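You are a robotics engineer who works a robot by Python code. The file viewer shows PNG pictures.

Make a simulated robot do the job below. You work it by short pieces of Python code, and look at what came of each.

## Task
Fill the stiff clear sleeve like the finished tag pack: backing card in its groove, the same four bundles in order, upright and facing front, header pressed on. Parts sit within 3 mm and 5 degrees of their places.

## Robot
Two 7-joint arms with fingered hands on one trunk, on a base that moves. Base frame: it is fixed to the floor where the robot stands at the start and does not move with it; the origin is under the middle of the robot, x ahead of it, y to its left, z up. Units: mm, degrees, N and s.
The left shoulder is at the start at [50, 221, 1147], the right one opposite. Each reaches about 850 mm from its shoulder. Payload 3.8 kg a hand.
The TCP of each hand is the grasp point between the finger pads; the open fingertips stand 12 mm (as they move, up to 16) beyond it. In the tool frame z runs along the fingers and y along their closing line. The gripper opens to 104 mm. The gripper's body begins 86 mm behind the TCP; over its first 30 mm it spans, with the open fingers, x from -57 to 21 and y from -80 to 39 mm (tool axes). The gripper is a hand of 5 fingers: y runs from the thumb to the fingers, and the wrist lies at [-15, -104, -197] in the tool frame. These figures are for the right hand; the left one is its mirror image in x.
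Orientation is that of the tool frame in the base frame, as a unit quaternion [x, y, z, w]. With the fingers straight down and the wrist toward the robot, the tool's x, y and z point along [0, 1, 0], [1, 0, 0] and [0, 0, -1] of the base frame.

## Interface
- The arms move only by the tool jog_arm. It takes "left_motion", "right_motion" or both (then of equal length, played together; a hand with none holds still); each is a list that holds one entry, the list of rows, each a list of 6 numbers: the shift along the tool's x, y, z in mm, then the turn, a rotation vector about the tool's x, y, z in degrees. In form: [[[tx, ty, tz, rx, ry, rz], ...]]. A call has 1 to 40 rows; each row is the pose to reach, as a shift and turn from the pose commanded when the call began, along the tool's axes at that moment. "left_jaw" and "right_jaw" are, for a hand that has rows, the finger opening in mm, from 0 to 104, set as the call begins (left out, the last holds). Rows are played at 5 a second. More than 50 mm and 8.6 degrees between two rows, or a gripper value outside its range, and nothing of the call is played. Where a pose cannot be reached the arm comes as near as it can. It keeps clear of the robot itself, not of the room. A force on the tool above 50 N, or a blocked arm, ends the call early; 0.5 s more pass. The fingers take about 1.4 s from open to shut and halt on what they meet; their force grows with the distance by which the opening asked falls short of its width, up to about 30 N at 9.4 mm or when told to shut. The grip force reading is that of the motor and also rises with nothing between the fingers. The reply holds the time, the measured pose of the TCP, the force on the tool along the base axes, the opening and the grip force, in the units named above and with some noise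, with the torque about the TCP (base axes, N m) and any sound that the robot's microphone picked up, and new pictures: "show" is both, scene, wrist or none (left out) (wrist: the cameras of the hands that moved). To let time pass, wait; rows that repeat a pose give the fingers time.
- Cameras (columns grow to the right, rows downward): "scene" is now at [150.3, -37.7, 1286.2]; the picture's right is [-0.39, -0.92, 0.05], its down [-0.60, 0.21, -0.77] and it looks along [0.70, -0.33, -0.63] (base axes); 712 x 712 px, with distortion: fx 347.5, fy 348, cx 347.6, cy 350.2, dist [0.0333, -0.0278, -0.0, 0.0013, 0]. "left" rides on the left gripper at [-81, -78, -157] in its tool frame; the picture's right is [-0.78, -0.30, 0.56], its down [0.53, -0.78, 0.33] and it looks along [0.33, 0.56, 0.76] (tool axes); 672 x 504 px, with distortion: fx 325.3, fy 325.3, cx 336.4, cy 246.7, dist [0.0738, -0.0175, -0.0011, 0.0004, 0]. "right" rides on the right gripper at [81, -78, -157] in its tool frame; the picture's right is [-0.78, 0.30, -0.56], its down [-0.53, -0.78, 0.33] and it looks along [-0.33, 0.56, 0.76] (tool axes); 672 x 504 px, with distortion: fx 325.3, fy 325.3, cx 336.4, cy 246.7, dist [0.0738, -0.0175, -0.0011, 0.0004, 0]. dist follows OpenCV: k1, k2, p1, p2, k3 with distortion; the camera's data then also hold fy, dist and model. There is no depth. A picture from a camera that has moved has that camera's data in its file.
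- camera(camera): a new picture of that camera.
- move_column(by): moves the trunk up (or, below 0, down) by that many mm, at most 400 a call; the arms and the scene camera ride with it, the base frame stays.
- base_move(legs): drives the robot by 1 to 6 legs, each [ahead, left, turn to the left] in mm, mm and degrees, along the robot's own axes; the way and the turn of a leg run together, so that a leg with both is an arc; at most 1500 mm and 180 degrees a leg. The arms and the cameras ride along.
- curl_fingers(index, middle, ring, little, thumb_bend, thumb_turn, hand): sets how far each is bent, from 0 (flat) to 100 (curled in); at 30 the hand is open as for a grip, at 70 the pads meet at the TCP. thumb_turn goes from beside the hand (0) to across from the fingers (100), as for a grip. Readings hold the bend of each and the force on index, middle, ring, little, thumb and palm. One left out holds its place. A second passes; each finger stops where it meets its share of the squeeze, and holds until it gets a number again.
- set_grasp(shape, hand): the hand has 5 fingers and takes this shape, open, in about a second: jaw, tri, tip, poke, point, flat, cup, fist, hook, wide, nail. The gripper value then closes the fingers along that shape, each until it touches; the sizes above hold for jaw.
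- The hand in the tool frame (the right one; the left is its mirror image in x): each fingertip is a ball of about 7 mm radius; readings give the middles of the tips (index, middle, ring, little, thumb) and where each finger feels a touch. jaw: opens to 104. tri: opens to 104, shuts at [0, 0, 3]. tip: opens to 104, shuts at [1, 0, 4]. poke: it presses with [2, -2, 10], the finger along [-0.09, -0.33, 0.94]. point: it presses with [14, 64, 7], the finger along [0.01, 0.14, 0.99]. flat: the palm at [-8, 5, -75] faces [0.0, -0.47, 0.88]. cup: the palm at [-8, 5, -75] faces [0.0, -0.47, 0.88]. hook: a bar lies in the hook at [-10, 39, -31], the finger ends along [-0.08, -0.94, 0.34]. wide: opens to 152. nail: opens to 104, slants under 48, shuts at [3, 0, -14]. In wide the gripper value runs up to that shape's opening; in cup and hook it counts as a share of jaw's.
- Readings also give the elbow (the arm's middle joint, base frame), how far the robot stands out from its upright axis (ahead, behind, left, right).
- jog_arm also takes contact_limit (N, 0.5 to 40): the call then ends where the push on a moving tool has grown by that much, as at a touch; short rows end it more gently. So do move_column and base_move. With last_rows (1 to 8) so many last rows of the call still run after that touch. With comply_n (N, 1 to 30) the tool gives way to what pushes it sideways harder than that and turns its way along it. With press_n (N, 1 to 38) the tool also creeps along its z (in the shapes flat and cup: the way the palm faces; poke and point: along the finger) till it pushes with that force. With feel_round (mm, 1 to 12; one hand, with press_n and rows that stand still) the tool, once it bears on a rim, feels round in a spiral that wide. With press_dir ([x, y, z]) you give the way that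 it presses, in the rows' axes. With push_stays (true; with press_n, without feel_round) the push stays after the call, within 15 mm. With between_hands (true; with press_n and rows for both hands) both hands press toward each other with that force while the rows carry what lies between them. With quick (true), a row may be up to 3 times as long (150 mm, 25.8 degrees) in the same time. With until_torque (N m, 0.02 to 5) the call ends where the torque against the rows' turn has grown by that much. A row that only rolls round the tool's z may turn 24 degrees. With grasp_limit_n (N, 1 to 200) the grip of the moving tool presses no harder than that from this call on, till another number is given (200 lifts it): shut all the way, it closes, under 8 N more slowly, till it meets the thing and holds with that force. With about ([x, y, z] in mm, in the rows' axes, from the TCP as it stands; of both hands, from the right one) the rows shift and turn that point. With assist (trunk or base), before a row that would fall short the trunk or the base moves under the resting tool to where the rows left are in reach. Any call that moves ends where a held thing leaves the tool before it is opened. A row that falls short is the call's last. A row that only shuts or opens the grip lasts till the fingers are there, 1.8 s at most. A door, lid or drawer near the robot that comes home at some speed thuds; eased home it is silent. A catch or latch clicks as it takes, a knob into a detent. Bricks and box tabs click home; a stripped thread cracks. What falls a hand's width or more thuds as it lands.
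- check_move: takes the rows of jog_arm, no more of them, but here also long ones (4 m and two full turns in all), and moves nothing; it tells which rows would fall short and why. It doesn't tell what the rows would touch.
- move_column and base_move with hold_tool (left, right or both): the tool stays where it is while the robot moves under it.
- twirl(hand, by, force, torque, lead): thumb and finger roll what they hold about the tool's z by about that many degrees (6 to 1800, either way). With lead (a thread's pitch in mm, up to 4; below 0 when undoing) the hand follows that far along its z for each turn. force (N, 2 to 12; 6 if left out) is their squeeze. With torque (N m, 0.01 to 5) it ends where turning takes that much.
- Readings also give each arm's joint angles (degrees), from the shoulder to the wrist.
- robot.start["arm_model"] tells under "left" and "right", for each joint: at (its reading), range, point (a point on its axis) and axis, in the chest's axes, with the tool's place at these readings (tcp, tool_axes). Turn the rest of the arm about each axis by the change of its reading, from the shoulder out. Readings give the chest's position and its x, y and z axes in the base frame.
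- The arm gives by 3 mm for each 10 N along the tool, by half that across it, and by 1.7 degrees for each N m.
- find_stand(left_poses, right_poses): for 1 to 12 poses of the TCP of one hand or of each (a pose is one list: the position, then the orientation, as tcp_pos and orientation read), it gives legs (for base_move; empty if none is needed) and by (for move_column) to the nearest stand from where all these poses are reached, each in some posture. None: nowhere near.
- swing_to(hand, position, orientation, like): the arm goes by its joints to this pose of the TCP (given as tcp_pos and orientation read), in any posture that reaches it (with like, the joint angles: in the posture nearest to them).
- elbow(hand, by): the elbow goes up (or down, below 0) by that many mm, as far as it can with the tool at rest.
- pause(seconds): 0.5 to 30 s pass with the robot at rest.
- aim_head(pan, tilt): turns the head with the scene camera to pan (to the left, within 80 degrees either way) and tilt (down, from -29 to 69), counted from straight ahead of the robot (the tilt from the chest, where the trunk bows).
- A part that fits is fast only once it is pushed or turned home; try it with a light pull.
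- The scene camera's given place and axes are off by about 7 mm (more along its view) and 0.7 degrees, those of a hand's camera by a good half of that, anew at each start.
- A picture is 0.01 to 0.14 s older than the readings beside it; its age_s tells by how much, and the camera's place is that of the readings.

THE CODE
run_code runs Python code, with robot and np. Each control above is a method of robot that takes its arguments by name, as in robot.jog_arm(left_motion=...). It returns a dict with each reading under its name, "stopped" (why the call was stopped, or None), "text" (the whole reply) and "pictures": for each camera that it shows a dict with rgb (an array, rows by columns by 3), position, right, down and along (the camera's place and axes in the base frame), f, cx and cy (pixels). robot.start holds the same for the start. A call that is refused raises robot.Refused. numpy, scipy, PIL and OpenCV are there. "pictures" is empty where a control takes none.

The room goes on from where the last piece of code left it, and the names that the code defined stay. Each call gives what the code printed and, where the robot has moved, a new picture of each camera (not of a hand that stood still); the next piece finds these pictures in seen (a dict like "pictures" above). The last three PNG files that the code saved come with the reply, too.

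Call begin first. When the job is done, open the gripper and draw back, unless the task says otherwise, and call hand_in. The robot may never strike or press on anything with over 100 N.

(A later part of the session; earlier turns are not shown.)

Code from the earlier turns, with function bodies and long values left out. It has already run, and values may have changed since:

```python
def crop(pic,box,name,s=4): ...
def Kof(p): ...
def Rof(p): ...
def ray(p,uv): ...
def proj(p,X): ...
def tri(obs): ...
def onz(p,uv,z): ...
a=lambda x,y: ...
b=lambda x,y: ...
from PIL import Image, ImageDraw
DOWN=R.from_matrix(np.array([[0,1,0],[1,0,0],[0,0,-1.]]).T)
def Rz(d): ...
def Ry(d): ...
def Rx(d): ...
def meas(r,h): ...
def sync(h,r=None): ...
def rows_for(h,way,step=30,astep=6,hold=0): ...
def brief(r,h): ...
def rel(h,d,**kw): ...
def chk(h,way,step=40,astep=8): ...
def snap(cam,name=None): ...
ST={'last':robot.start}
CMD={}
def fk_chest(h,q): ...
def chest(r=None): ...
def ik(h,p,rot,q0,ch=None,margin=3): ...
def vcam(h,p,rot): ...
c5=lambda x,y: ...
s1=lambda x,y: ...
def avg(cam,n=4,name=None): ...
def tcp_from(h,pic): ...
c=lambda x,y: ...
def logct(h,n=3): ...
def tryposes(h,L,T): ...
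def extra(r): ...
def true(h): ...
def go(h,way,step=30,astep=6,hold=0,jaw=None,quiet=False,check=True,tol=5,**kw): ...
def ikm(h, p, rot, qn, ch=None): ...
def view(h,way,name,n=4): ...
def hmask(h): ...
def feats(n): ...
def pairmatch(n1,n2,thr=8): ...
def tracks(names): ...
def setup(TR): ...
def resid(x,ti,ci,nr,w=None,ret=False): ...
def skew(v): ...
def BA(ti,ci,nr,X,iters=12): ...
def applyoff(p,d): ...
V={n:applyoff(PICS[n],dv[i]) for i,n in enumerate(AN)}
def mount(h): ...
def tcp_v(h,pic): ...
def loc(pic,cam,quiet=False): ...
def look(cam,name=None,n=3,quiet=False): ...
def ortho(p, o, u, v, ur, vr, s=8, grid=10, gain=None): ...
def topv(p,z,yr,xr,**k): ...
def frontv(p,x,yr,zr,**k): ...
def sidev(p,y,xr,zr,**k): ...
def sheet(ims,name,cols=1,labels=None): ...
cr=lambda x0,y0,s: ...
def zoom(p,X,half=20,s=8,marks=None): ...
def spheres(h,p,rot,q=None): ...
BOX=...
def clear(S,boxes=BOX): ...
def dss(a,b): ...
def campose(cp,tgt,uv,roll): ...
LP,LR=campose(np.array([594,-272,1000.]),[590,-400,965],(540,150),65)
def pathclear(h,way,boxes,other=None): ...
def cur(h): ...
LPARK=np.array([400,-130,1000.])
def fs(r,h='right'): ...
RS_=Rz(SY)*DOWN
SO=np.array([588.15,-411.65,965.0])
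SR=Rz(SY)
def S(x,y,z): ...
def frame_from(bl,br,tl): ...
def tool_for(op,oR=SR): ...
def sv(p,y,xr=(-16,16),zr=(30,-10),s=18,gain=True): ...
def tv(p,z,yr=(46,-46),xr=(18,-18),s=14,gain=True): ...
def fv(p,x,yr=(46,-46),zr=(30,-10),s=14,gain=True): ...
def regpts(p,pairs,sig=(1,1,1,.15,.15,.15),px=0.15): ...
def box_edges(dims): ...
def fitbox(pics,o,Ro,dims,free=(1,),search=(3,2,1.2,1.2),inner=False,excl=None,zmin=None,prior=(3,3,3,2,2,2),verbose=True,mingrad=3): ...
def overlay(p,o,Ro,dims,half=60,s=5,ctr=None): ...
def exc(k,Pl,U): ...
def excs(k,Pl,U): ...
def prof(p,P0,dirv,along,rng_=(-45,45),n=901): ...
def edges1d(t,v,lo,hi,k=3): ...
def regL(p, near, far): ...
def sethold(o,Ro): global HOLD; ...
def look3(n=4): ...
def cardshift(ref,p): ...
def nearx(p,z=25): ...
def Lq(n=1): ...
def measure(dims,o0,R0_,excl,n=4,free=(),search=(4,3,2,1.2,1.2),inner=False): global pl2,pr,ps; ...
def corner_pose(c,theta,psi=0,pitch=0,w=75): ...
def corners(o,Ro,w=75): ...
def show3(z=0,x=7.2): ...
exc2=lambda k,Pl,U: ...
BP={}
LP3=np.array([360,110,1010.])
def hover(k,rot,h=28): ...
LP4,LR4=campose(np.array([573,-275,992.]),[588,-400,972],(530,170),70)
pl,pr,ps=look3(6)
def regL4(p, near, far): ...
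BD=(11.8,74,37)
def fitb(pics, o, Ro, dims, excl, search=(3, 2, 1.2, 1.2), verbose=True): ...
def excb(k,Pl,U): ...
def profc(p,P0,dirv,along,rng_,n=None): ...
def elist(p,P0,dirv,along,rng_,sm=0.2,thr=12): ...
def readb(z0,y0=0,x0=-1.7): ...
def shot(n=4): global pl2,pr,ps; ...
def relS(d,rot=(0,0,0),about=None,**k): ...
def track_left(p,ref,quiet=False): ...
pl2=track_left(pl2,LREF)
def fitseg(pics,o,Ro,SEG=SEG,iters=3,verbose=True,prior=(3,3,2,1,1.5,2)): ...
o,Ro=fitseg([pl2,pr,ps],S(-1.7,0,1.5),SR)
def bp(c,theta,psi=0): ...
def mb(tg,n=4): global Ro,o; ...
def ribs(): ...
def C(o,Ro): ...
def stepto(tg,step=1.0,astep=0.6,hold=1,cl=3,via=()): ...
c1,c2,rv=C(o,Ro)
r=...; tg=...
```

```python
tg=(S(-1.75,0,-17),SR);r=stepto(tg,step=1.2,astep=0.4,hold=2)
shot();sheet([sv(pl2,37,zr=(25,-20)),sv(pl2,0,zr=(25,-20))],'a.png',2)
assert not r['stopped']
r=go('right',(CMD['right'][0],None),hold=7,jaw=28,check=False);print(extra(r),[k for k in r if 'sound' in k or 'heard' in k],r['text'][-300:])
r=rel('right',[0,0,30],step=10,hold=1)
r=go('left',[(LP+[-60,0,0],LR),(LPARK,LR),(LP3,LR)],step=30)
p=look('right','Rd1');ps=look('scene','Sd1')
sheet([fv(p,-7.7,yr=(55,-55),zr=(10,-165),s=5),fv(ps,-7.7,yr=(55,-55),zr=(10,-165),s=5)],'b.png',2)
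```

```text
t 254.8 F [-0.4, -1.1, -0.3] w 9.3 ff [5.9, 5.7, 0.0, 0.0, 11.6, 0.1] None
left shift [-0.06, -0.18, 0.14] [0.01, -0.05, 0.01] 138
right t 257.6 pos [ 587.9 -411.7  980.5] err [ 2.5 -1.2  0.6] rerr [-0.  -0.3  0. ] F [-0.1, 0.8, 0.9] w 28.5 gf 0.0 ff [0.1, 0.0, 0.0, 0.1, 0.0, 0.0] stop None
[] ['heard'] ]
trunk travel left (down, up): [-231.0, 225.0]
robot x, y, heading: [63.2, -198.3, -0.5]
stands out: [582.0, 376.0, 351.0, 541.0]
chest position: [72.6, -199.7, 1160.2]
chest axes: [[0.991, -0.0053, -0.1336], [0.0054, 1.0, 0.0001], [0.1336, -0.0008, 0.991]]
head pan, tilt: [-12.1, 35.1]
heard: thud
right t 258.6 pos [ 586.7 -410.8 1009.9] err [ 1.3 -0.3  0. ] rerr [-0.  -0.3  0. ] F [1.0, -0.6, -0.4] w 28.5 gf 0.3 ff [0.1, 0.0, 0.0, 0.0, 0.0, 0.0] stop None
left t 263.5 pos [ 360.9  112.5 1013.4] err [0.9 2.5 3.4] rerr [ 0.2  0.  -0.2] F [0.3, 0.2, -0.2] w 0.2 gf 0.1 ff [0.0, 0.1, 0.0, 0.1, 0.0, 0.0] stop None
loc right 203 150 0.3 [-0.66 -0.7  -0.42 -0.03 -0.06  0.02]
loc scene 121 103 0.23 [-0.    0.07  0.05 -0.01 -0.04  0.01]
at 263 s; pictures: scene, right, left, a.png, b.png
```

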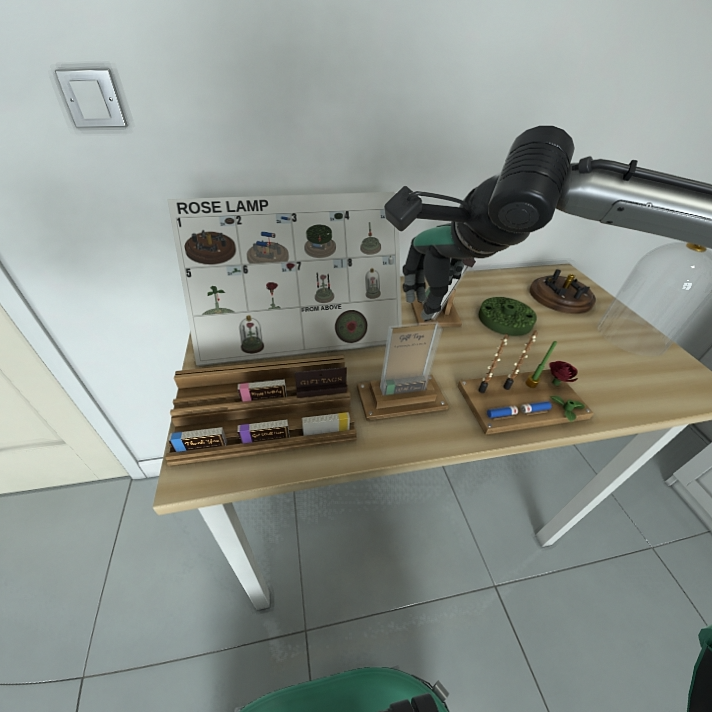

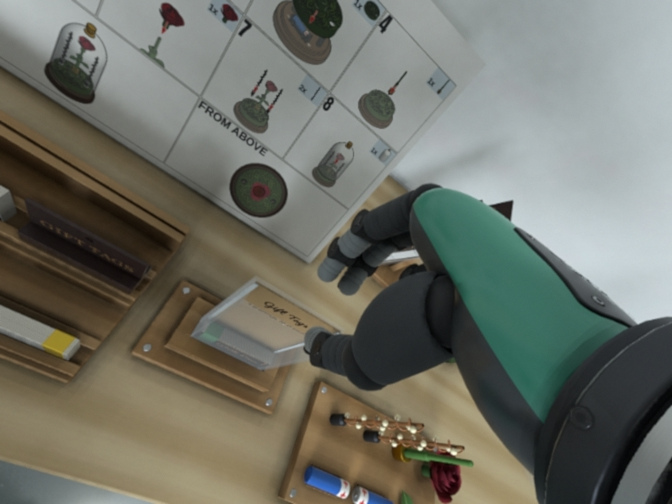

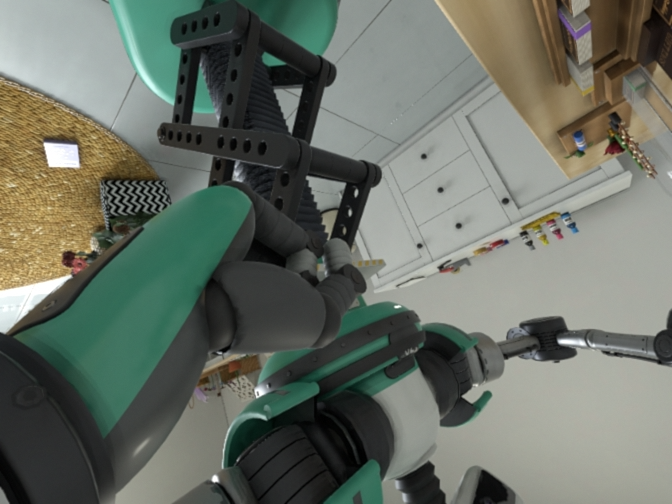

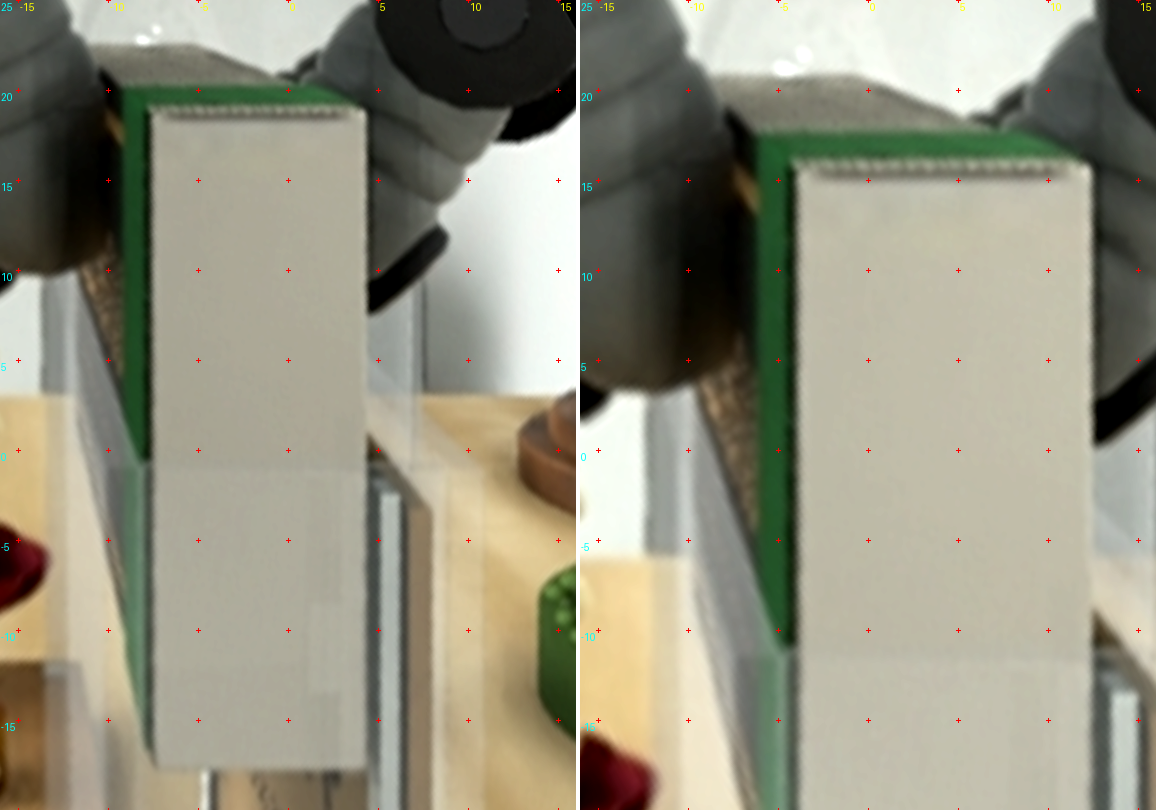

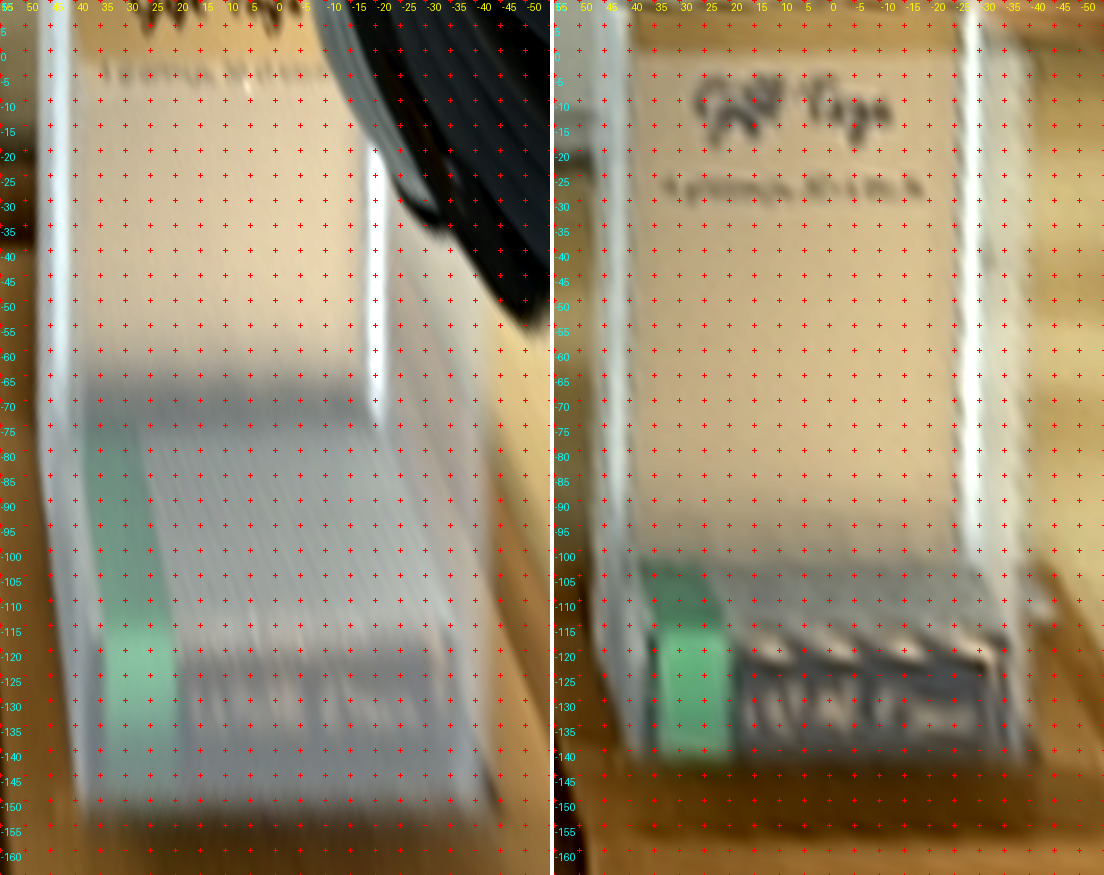

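```python
# thumb outline from the side picture taken with the green bundle held at (586.5,-411.5,1010)
k_=[n for n in V if n.startswith('L') and n[1:].isdigit() and int(n[1:])>30]
for n in k_:
    if abs(V[n]['position'][0]-602)<3: last=n
P_=V[last];print(last,P_['position'])
for uv in[(530,285),(526,360),(537,400),(537,470),(545,503)]:
    o_,d_=ray(P_,uv);X_=o_+d_*((-411.5-o_[1])/d_[1]);print(X_-[587.5,-411.5,1010])
ns=['R9','L2','L4','R18','Rd1','R16']
sheet([topv(V[n],892,(-215,-320),(620,575),s=8,grid=5,gain=True) for n in ns],'a.png',2,ns)
ns=['R9','L2','L4','Rd1','Sd1','R8']
sheet([ortho(V[n],[600.5,-265,0],Rz(-2.3).apply([0,1,0]),[0,0,1],(52,-52),(900,835),s=7,grid=5,gain=True) for n in ns],'b.png',2,ns)
```

```text
L42 [ 602.7 -269.2  994.9]
[-16.3   0.  -11.3]
[-30.3   0.   13.7]
[-33.6   0.   27.6]
[-45.6   0.   50.5]
[-48.4   0.   61. ]
at 263 s; pictures: a.png, b.png
```

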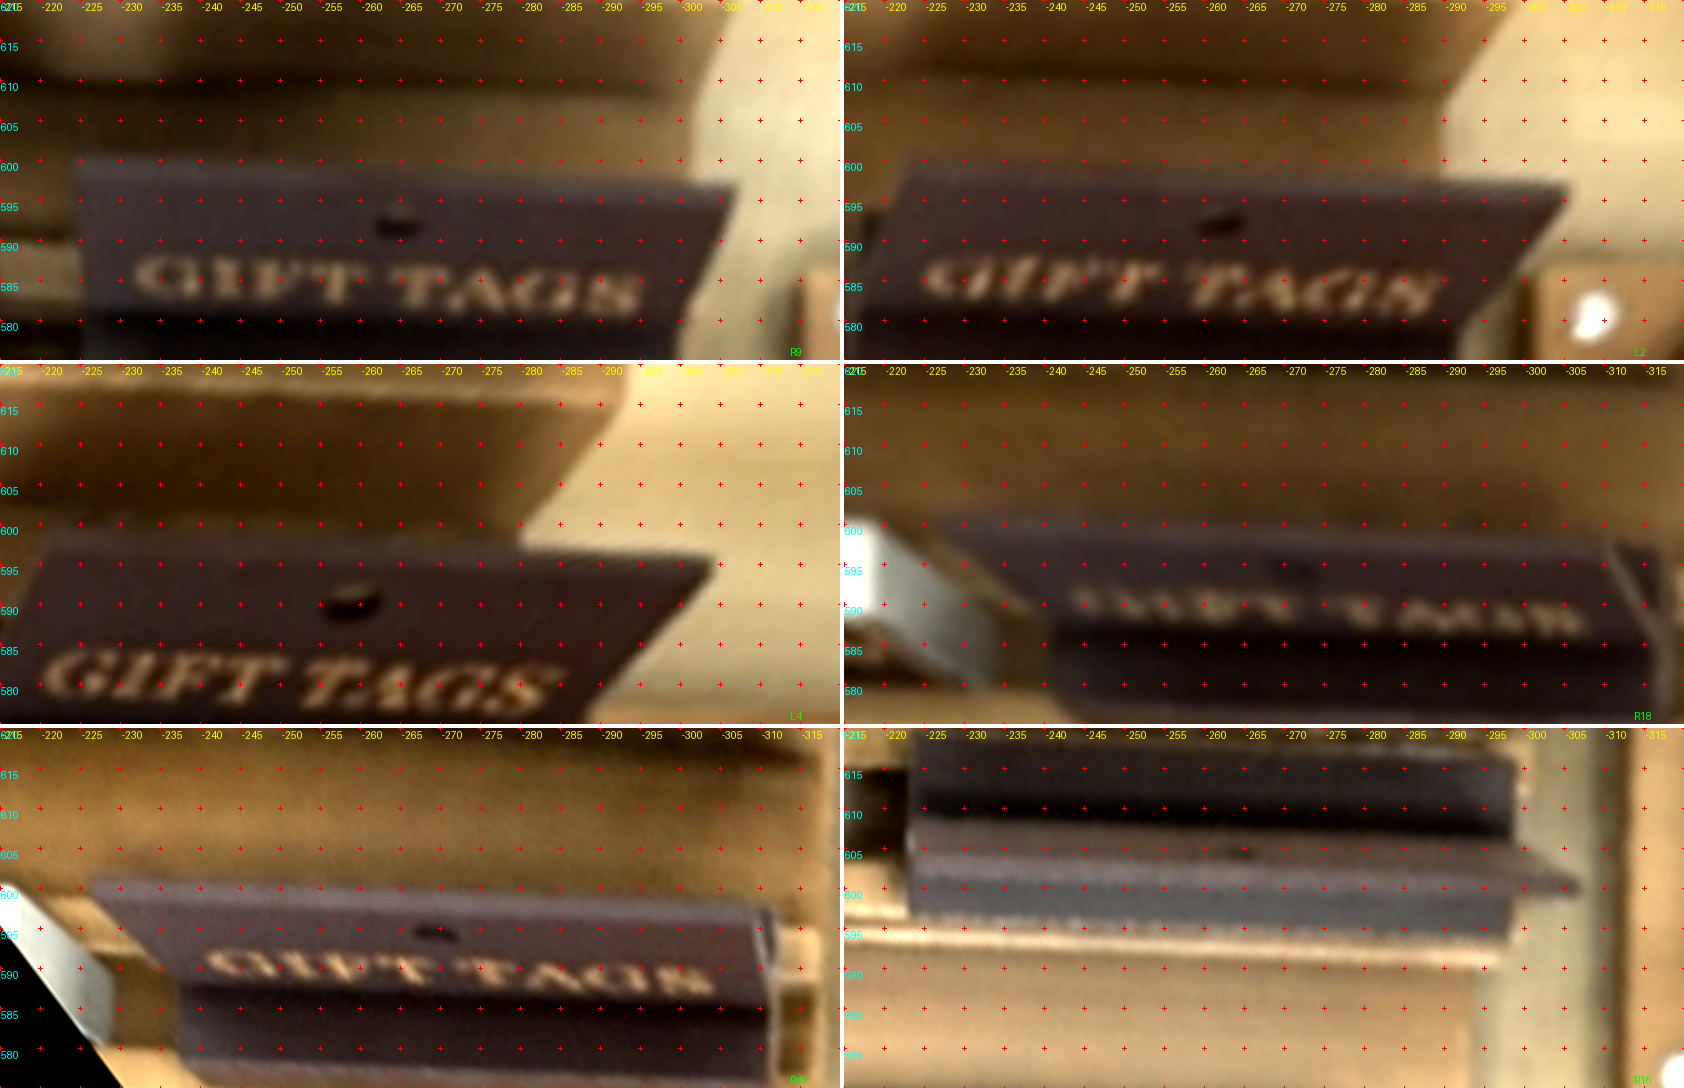

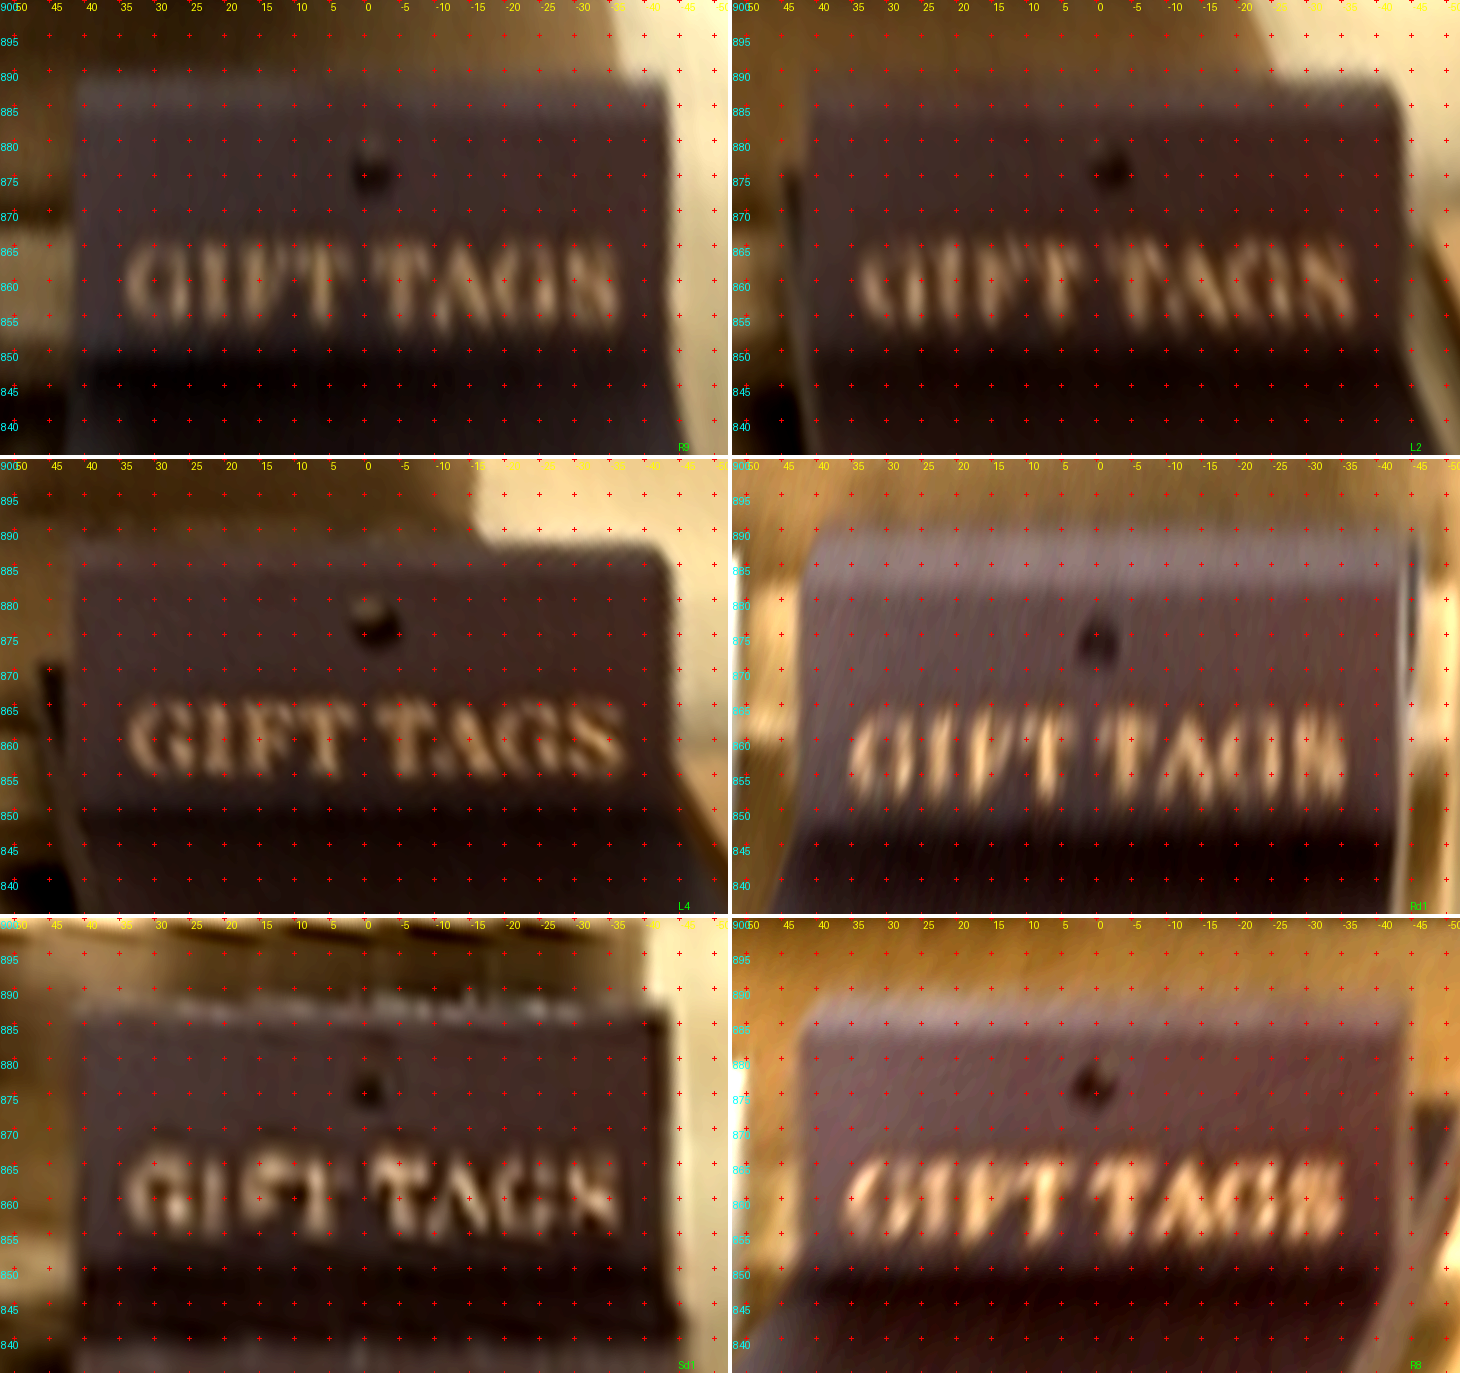

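```python
RY=Rz(177.7)*DOWN;yb=BP['yellow'][0]
_go=go
def go(h,way,**k):
    r=_go(h,way,**k)
    if r.get('heard'): print('   HEARD',r['heard'])
    return r
r=go('right',[([560,-340,1030],Rz(0)*DOWN),([535,-270,1030],Rz(90)*DOWN)]);print(r['right_joint angles'])
r=go('right',[([yb[0],yb[1],1010],RY)]);print(r['right_joint angles'],r['right_elbow'])
print(chk('right',(yb+[0,0,-6],RY))['text'])
r=go('right',[(yb+[0,0,75],RY)],step=15,hold=2,jaw=30);print(r['right_joint angles'],r['right_elbow'])
p=look('right','Ry1');ps=look('scene','Sy1');print(tcp_v('right',p)[0],CMD['right'][0])
crop(p,(130,180,400,400),'a.png',4)
```

```text
right t 267.5 pos [ 536.  -270.3 1029.6] err [ 1.  -0.3 -0.4] rerr [ 0.1 -0.   0.2] F [0.6, 0.7, 0.6] w 28.5 gf 0.2 ff [0.0, 0.0, 0.0, 0.1, 0.0, 0.0] stop None
[100.4, 46.5, -81.3, 99.0, 116.5, -70.7, -39.5]
right t 270.8 pos [ 536.7 -263.7 1008.4] err [ 1.1 -0.4 -1.6] rerr [0.2 0.3 0.2] F [-1.2, -0.8, -0.7] w 28.5 gf 0.0 ff [0.0, 0.0, 0.1, 0.0, 0.1, 0.0] stop None
[105.6, 15.8, -93.4, 63.5, 127.9, -115.1, -123.2] [394.0, -477.3, 1188.8]
every row is in reach
right fingertips at the last pose, as now bent (base frame): [[515.0, -271.0, 835.0], [516.0, -254.0, 836.0], [544.0, -239.0, 895.0], [546.0, -228.0, 901.0], [558.0, -265.0, 836.0]]
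right t 272.7 pos [ 536.7 -264.2  919. ] err [ 1.1 -0.9 -0.4] rerr [-0.  -0.2  0. ] F [0.3, 0.1, -0.3] w 30.3 gf 0.2 ff [0.0, 0.1, 0.0, 0.0, 0.1, 0.0] stop None
[97.7, 15.9, -96.6, 64.2, 121.6, -107.5, -126.9] [402.2, -475.3, 1150.1]
loc right 6 1 1.5 [-0.34 -0.35  0.13  0.04 -0.02  0.03]
loc scene 87 77 0.27 [-0.03 -0.06  0.13 -0.02 -0.04  0.01]
[ 535.8 -263.1  918.6] [ 535.6 -263.3  919.4]
at 273 s; pictures: scene, right, a.png
```

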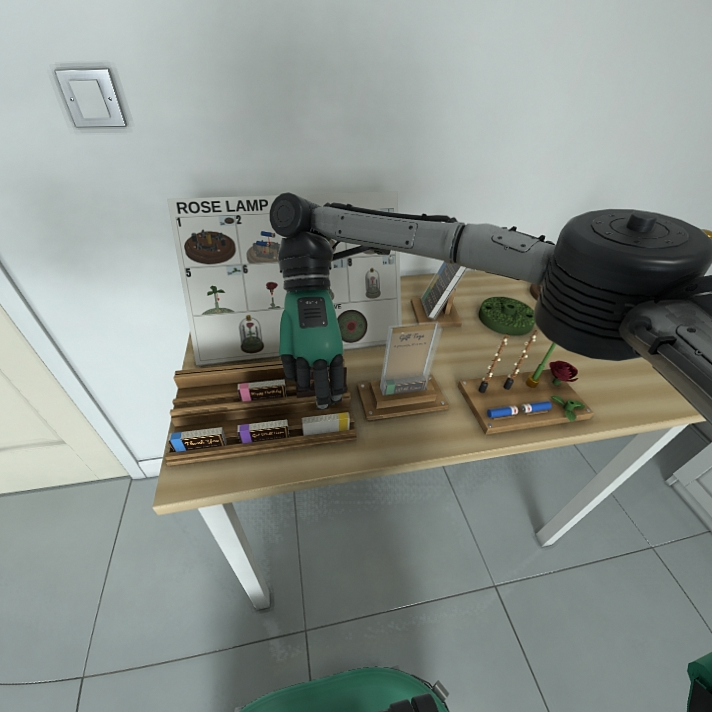

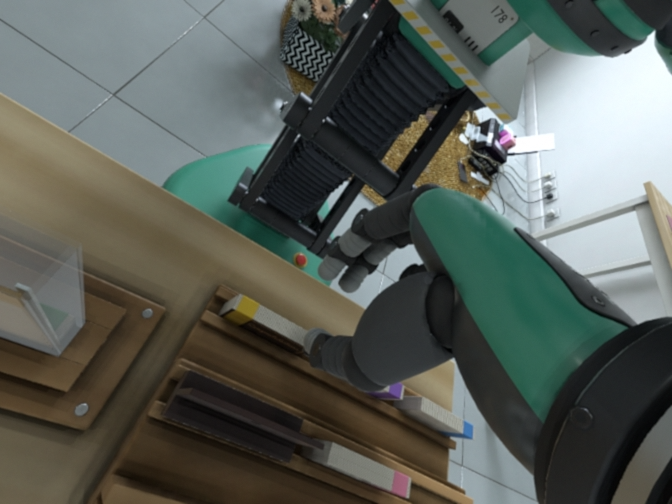

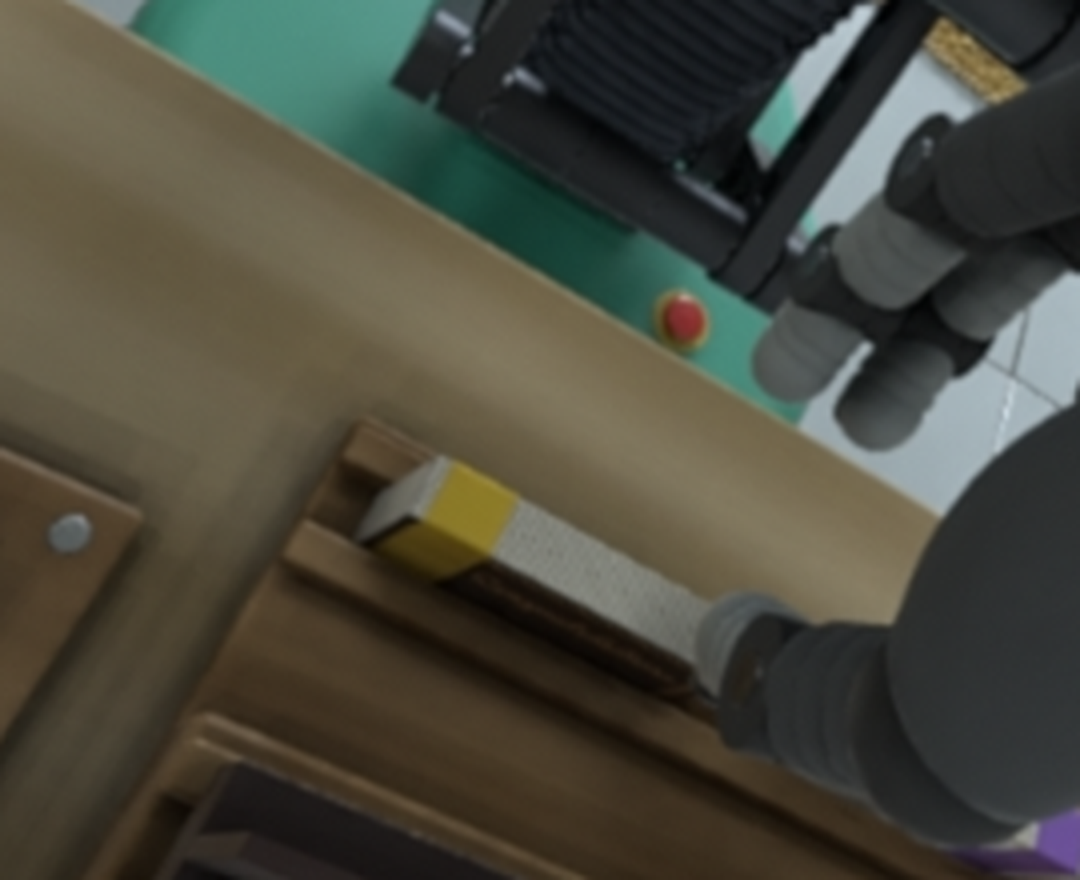

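```python
r=go('right',[(yb+[0,0,15],RY)],step=6,hold=1,contact_limit=4)
assert not r['stopped']
r=go('right',[(yb+[-0.3,0,-6],RY)],step=4,hold=2,contact_limit=4)
p=look('right','Ry2');print(tcp_v('right',p)[0],CMD['right'][0])
sheet([Image.fromarray(V[n]['rgb']).crop((220,220,420,400)).resize((800,720),Image.BICUBIC) for n in('Rg1','Ry2')],'a.png',2)
```

```text
right t 275.5 pos [ 535.7 -264.8  859.6] err [ 0.1 -1.5  0.2] rerr [-0.  -0.2  0. ] F [0.4, 0.9, 0.2] w 30.3 gf 0.0 ff [0.1, 0.0, 0.1, 0.1, 0.1, 0.0] stop None
right t 277.3 pos [ 535.8 -263.1  837.9] err [ 0.5  0.2 -0.5] rerr [-0.  -0.2  0. ] F [0.6, -0.8, 0.2] w 30.3 gf 0.2 ff [0.0, 0.0, 0.1, 0.0, 0.0, 0.0] stop None
loc: few 3
[ 534.5 -263.9  838.1] [ 535.3 -263.3  838.4]
at 277 s; pictures: scene, right, a.png
```

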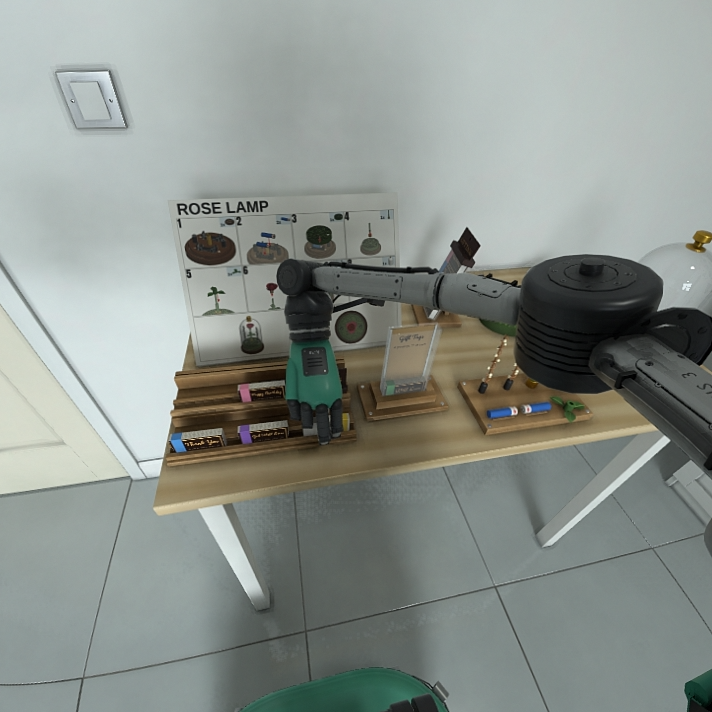

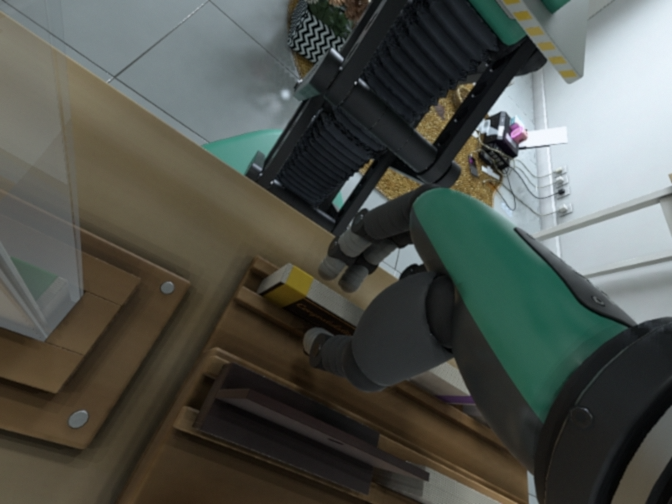

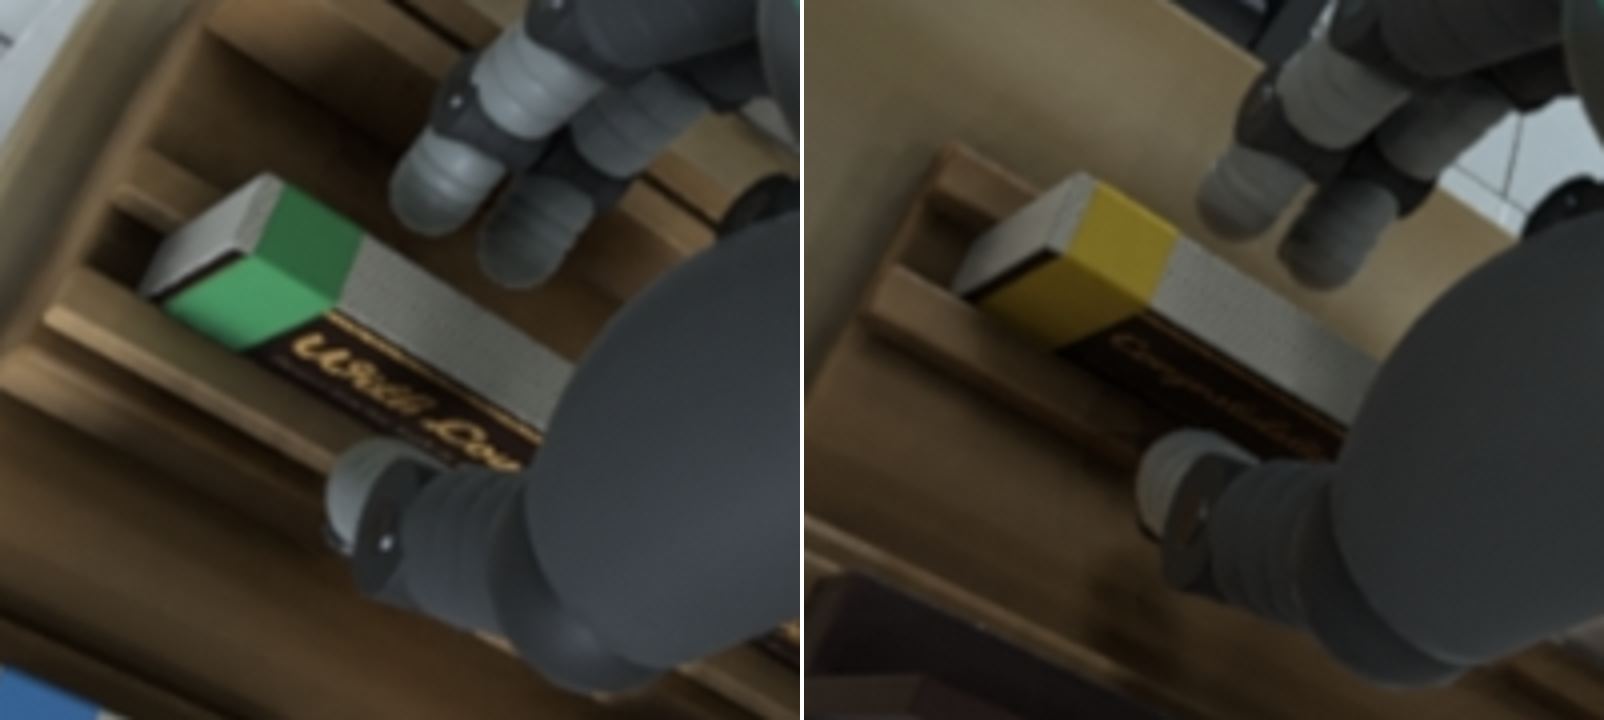

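```python
r=rel('right',[1.0,0.3,-0.3],hold=3,jaw=19,check=False,quiet=True)
r=go('right',(CMD['right'][0],None),hold=8,jaw=4.5,check=False,quiet=True);fs(r)
r=robot.pause(seconds=1.0);fs(r)
assert r['right_finger forces'][4]>5
r=rel('right',[0,0,24],step=4,hold=1);fs(r)
assert not r['stopped']
p0=CMD['right'][0]
r=go('right',[([p0[0],p0[1],1000],RY)],step=15);fs(r)
p=look('right','Ry3',quiet=True);crop(p,(220,220,420,400),'a.png',4)
assert not r['stopped']
r=go('right',[([535,-270,1025],Rz(90)*DOWN)],astep=5);fs(r)
r=go('right',[([560,-340,1030],Rz(0)*DOWN)],astep=5);fs(r)
r=go('right',[([587,-411.5,1025],RS_),([586.5,-411.5,1010],RS_)],step=20,hold=1);fs(r);print(r['right_joint angles'])
```

```text
w 7.7 gf 9.6 ff [5.4, 4.0, 0.0, 0.0, 9.1, 0.0] tips [[9.0, 12.0, 4.0], [-9.1, 10.7, 2.7]] [-0.6, -11.5, 2.7] touch [[8.3, 6.7, 3.8], [-8.7, 5.2, 3.1], None, None, [-0.8, -6.2, 2.7]] meanF [-0.15, 0.11, 0.16]
w 8.1 gf 10.9 ff [5.2, 4.1, 0.1, 0.1, 9.0, 0.1] tips [[7.9, 10.7, 3.9], [-8.2, 10.5, 4.3]] [-0.6, -11.5, 2.7] touch [[8.2, 5.6, 3.6], [-8.5, 6.7, 4.1], None, None, [0.1, -6.6, 3.9]] meanF [-0.1, -0.14, 0.21]
right t 284.1 pos [ 537.1 -264.5  862.7] err [ 0.8 -1.5  0.6] rerr [ 0.1 -0.2  0. ] F [0.3, 1.0, 0.1] w 7.6 gf 10.4 ff [6.1, 4.3, 0.1, 0.0, 10.4, 0.0] stop None
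w 7.6 gf 10.4 ff [6.1, 4.3, 0.1, 0.0, 10.4, 0.0] tips [[7.9, 10.7, 3.9], [-8.9, 11.0, 3.5]] [-0.1, -10.8, 2.9] touch [[7.8, 6.1, 4.7], [-8.9, 6.2, 3.3], None, None, [-0.4, -5.5, 3.2]] meanF None
right t 286.6 pos [ 537.4 -264.1  999.1] err [ 1.1 -1.1 -0.9] rerr [ 0.1 -0.2  0. ] F [-0.8, -0.1, -0.2] w 7.7 gf 10.1 ff [5.5, 4.2, 0.0, 0.0, 9.9, 0.0] stop None
w 7.7 gf 10.1 ff [5.5, 4.2, 0.0, 0.0, 9.9, 0.0] tips [[7.9, 10.7, 3.9], [-8.9, 11.3, 3.3]] [-0.1, -10.8, 2.9] touch [[7.4, 6.3, 4.3], [-9.4, 6.0, 3.1], None, None, [-0.4, -6.2, 3.4]] meanF None
right t 290.9 pos [ 534.9 -269.6 1025.4] err [-0.1  0.4  0.4] rerr [-0.1  0.2  0.3] F [0.7, 0.1, -0.6] w 7.7 gf 10.8 ff [5.5, 4.1, 0.0, 0.1, 9.5, 0.1] stop None
w 7.7 gf 10.8 ff [5.5, 4.1, 0.0, 0.1, 9.5, 0.1] tips [[7.7, 10.2, 3.3], [-8.8, 11.3, 3.9]] [-0.1, -10.8, 2.9] touch [[8.6, 6.0, 3.3], [-8.6, 6.2, 2.1], None, None, [0.1, -5.7, 2.8]] meanF None
right t 294.9 pos [ 560.7 -339.4 1028.8] err [ 0.7  0.6 -1.2] rerr [0.1 0.1 0.2] F [-0.1, 0.5, -0.6] w 8.0 gf 8.3 ff [4.9, 3.0, 0.1, 0.0, 7.8, 0.0] stop None
w 8.0 gf 8.3 ff [4.9, 3.0, 0.1, 0.0, 7.8, 0.0] tips [[7.8, 10.1, 4.0], [-8.4, 10.2, 2.9]] [0.8, -12.8, 2.7] touch [[8.4, 5.6, 4.6], [-7.4, 5.7, 3.1], None, None, [1.0, -5.9, 2.8]] meanF None
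right t 296.6 pos [ 587.3 -412.1 1010.5] err [ 0.8 -0.6  0.5] rerr [-0.  -0.2  0.3] F [-0.9, -0.1, -0.6] w 6.8 gf 7.8 ff [5.2, 3.5, 0.0, 0.0, 8.7, 0.0] stop None
w 6.8 gf 7.8 ff [5.2, 3.5, 0.0, 0.0, 8.7, 0.0] tips [[7.8, 10.1, 4.0], [-10.2, 10.6, 4.2]] [-0.1, -12.5, 3.0] touch [[8.2, 6.0, 5.2], [-9.5, 6.1, 3.4], None, None, [-0.4, -6.1, 2.7]] meanF None
[131.0, 60.1, -119.5, 116.9, 72.0, -62.4, 62.1]
at 297 s; pictures: scene, right, a.png
```

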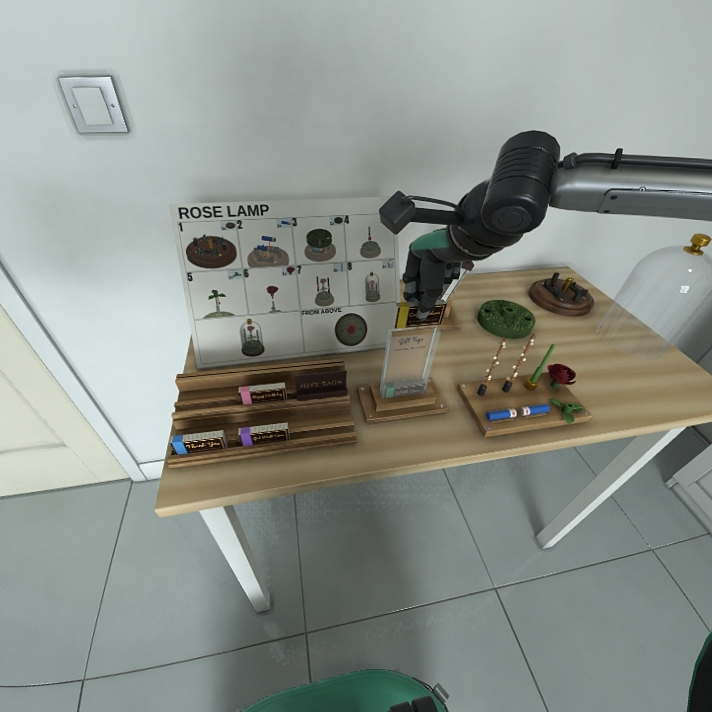

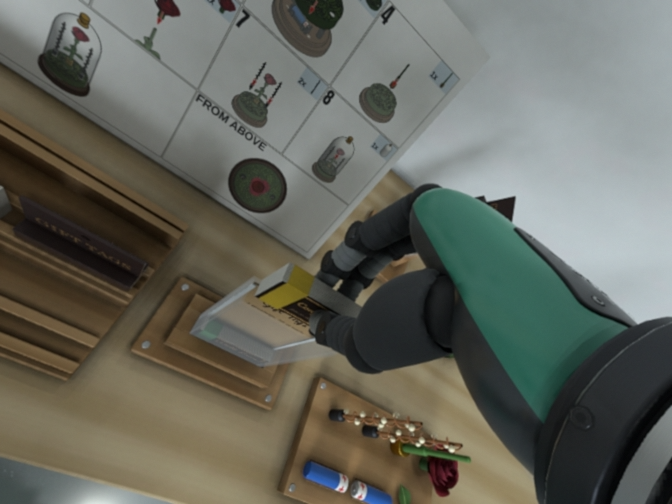

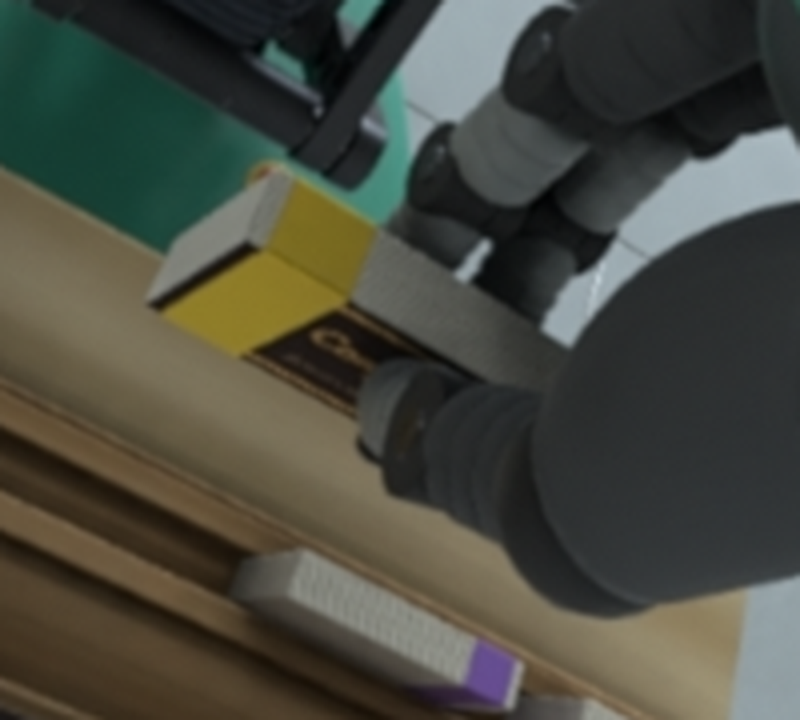

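```python
def left_in():
    way=[(LPARK,LR),(LP+[-60,0,0],LR),(LP4,LR4)];print(pathclear('left',way,BOX,cur('right')))
    return go('left',way,hold=2,step=30)
def left_out():
    return go('left',[(LP+[-60,0,0],LR),(LPARK,LR),(LP3,LR)],step=30)
r=left_in();fs(r)
mb((S(-0.8,0,12.5),SR));ribs()
def ov(): sheet([overlay(p,o,Ro,BD,hf,s_) for p,hf,s_ in((pl2,100,3),(pr,60,5),(ps,37,8))],'c.png',3)
ov();sheet([sv(pl2,37,zr=(25,-15)),sv(pl2,-37,zr=(25,-15))],'a.png',2)
```

```text
(58, 50, np.float64(0.0), 22)
left t 302.0 pos [ 476.1 -439.   975.4] err [0.5 1.5 1. ] rerr [0.4 0.  0.3] F [0.6, 0.2, -0.7] w 0.2 gf 0.1 ff [0.0, 0.1, 0.0, 0.0, 0.1, 0.1] stop None
w 7.9 gf 10.2 ff [4.7, 2.9, 0.0, 0.1, 7.6, 0.1] tips [[7.3, 10.1, 3.0], [-10.2, 10.6, 4.2]] [-0.1, -12.5, 3.0] touch [[8.4, 4.6, 4.4], [-8.4, 6.2, 3.7], None, None, [-0.1, -6.1, 2.7]] meanF [0.44, -0.11, -0.47]
left shift [-1.16, 0.89, 0.86] [0.41, 0.3, -0.01] 140
fit: pos(S) [-2.3, -0.64, 14.53] rot(S) [0.27, 2.15, 1.69] res [(0, 0.0), (1, -0.0), (2, -0.0), (3, -0.0), (4, -0.0), (5, 0.1), (6, 0.1), (7, 0.2), (8, -0.0), (9, -0.4), (10, -0.1), (11, 0.0), (12, -0.2)]
   C1 [-3.39, 36.34, 14.73] C2 [-1.21, -37.62, 14.34]
 rib(L) [(4.2, 113), (5.95, -186), (6.65, 84), (7.85, 126), (9.85, -66), (10.65, -83), (11.4, -66)]
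at 302 s; pictures: scene, left, c.png, a.png
```

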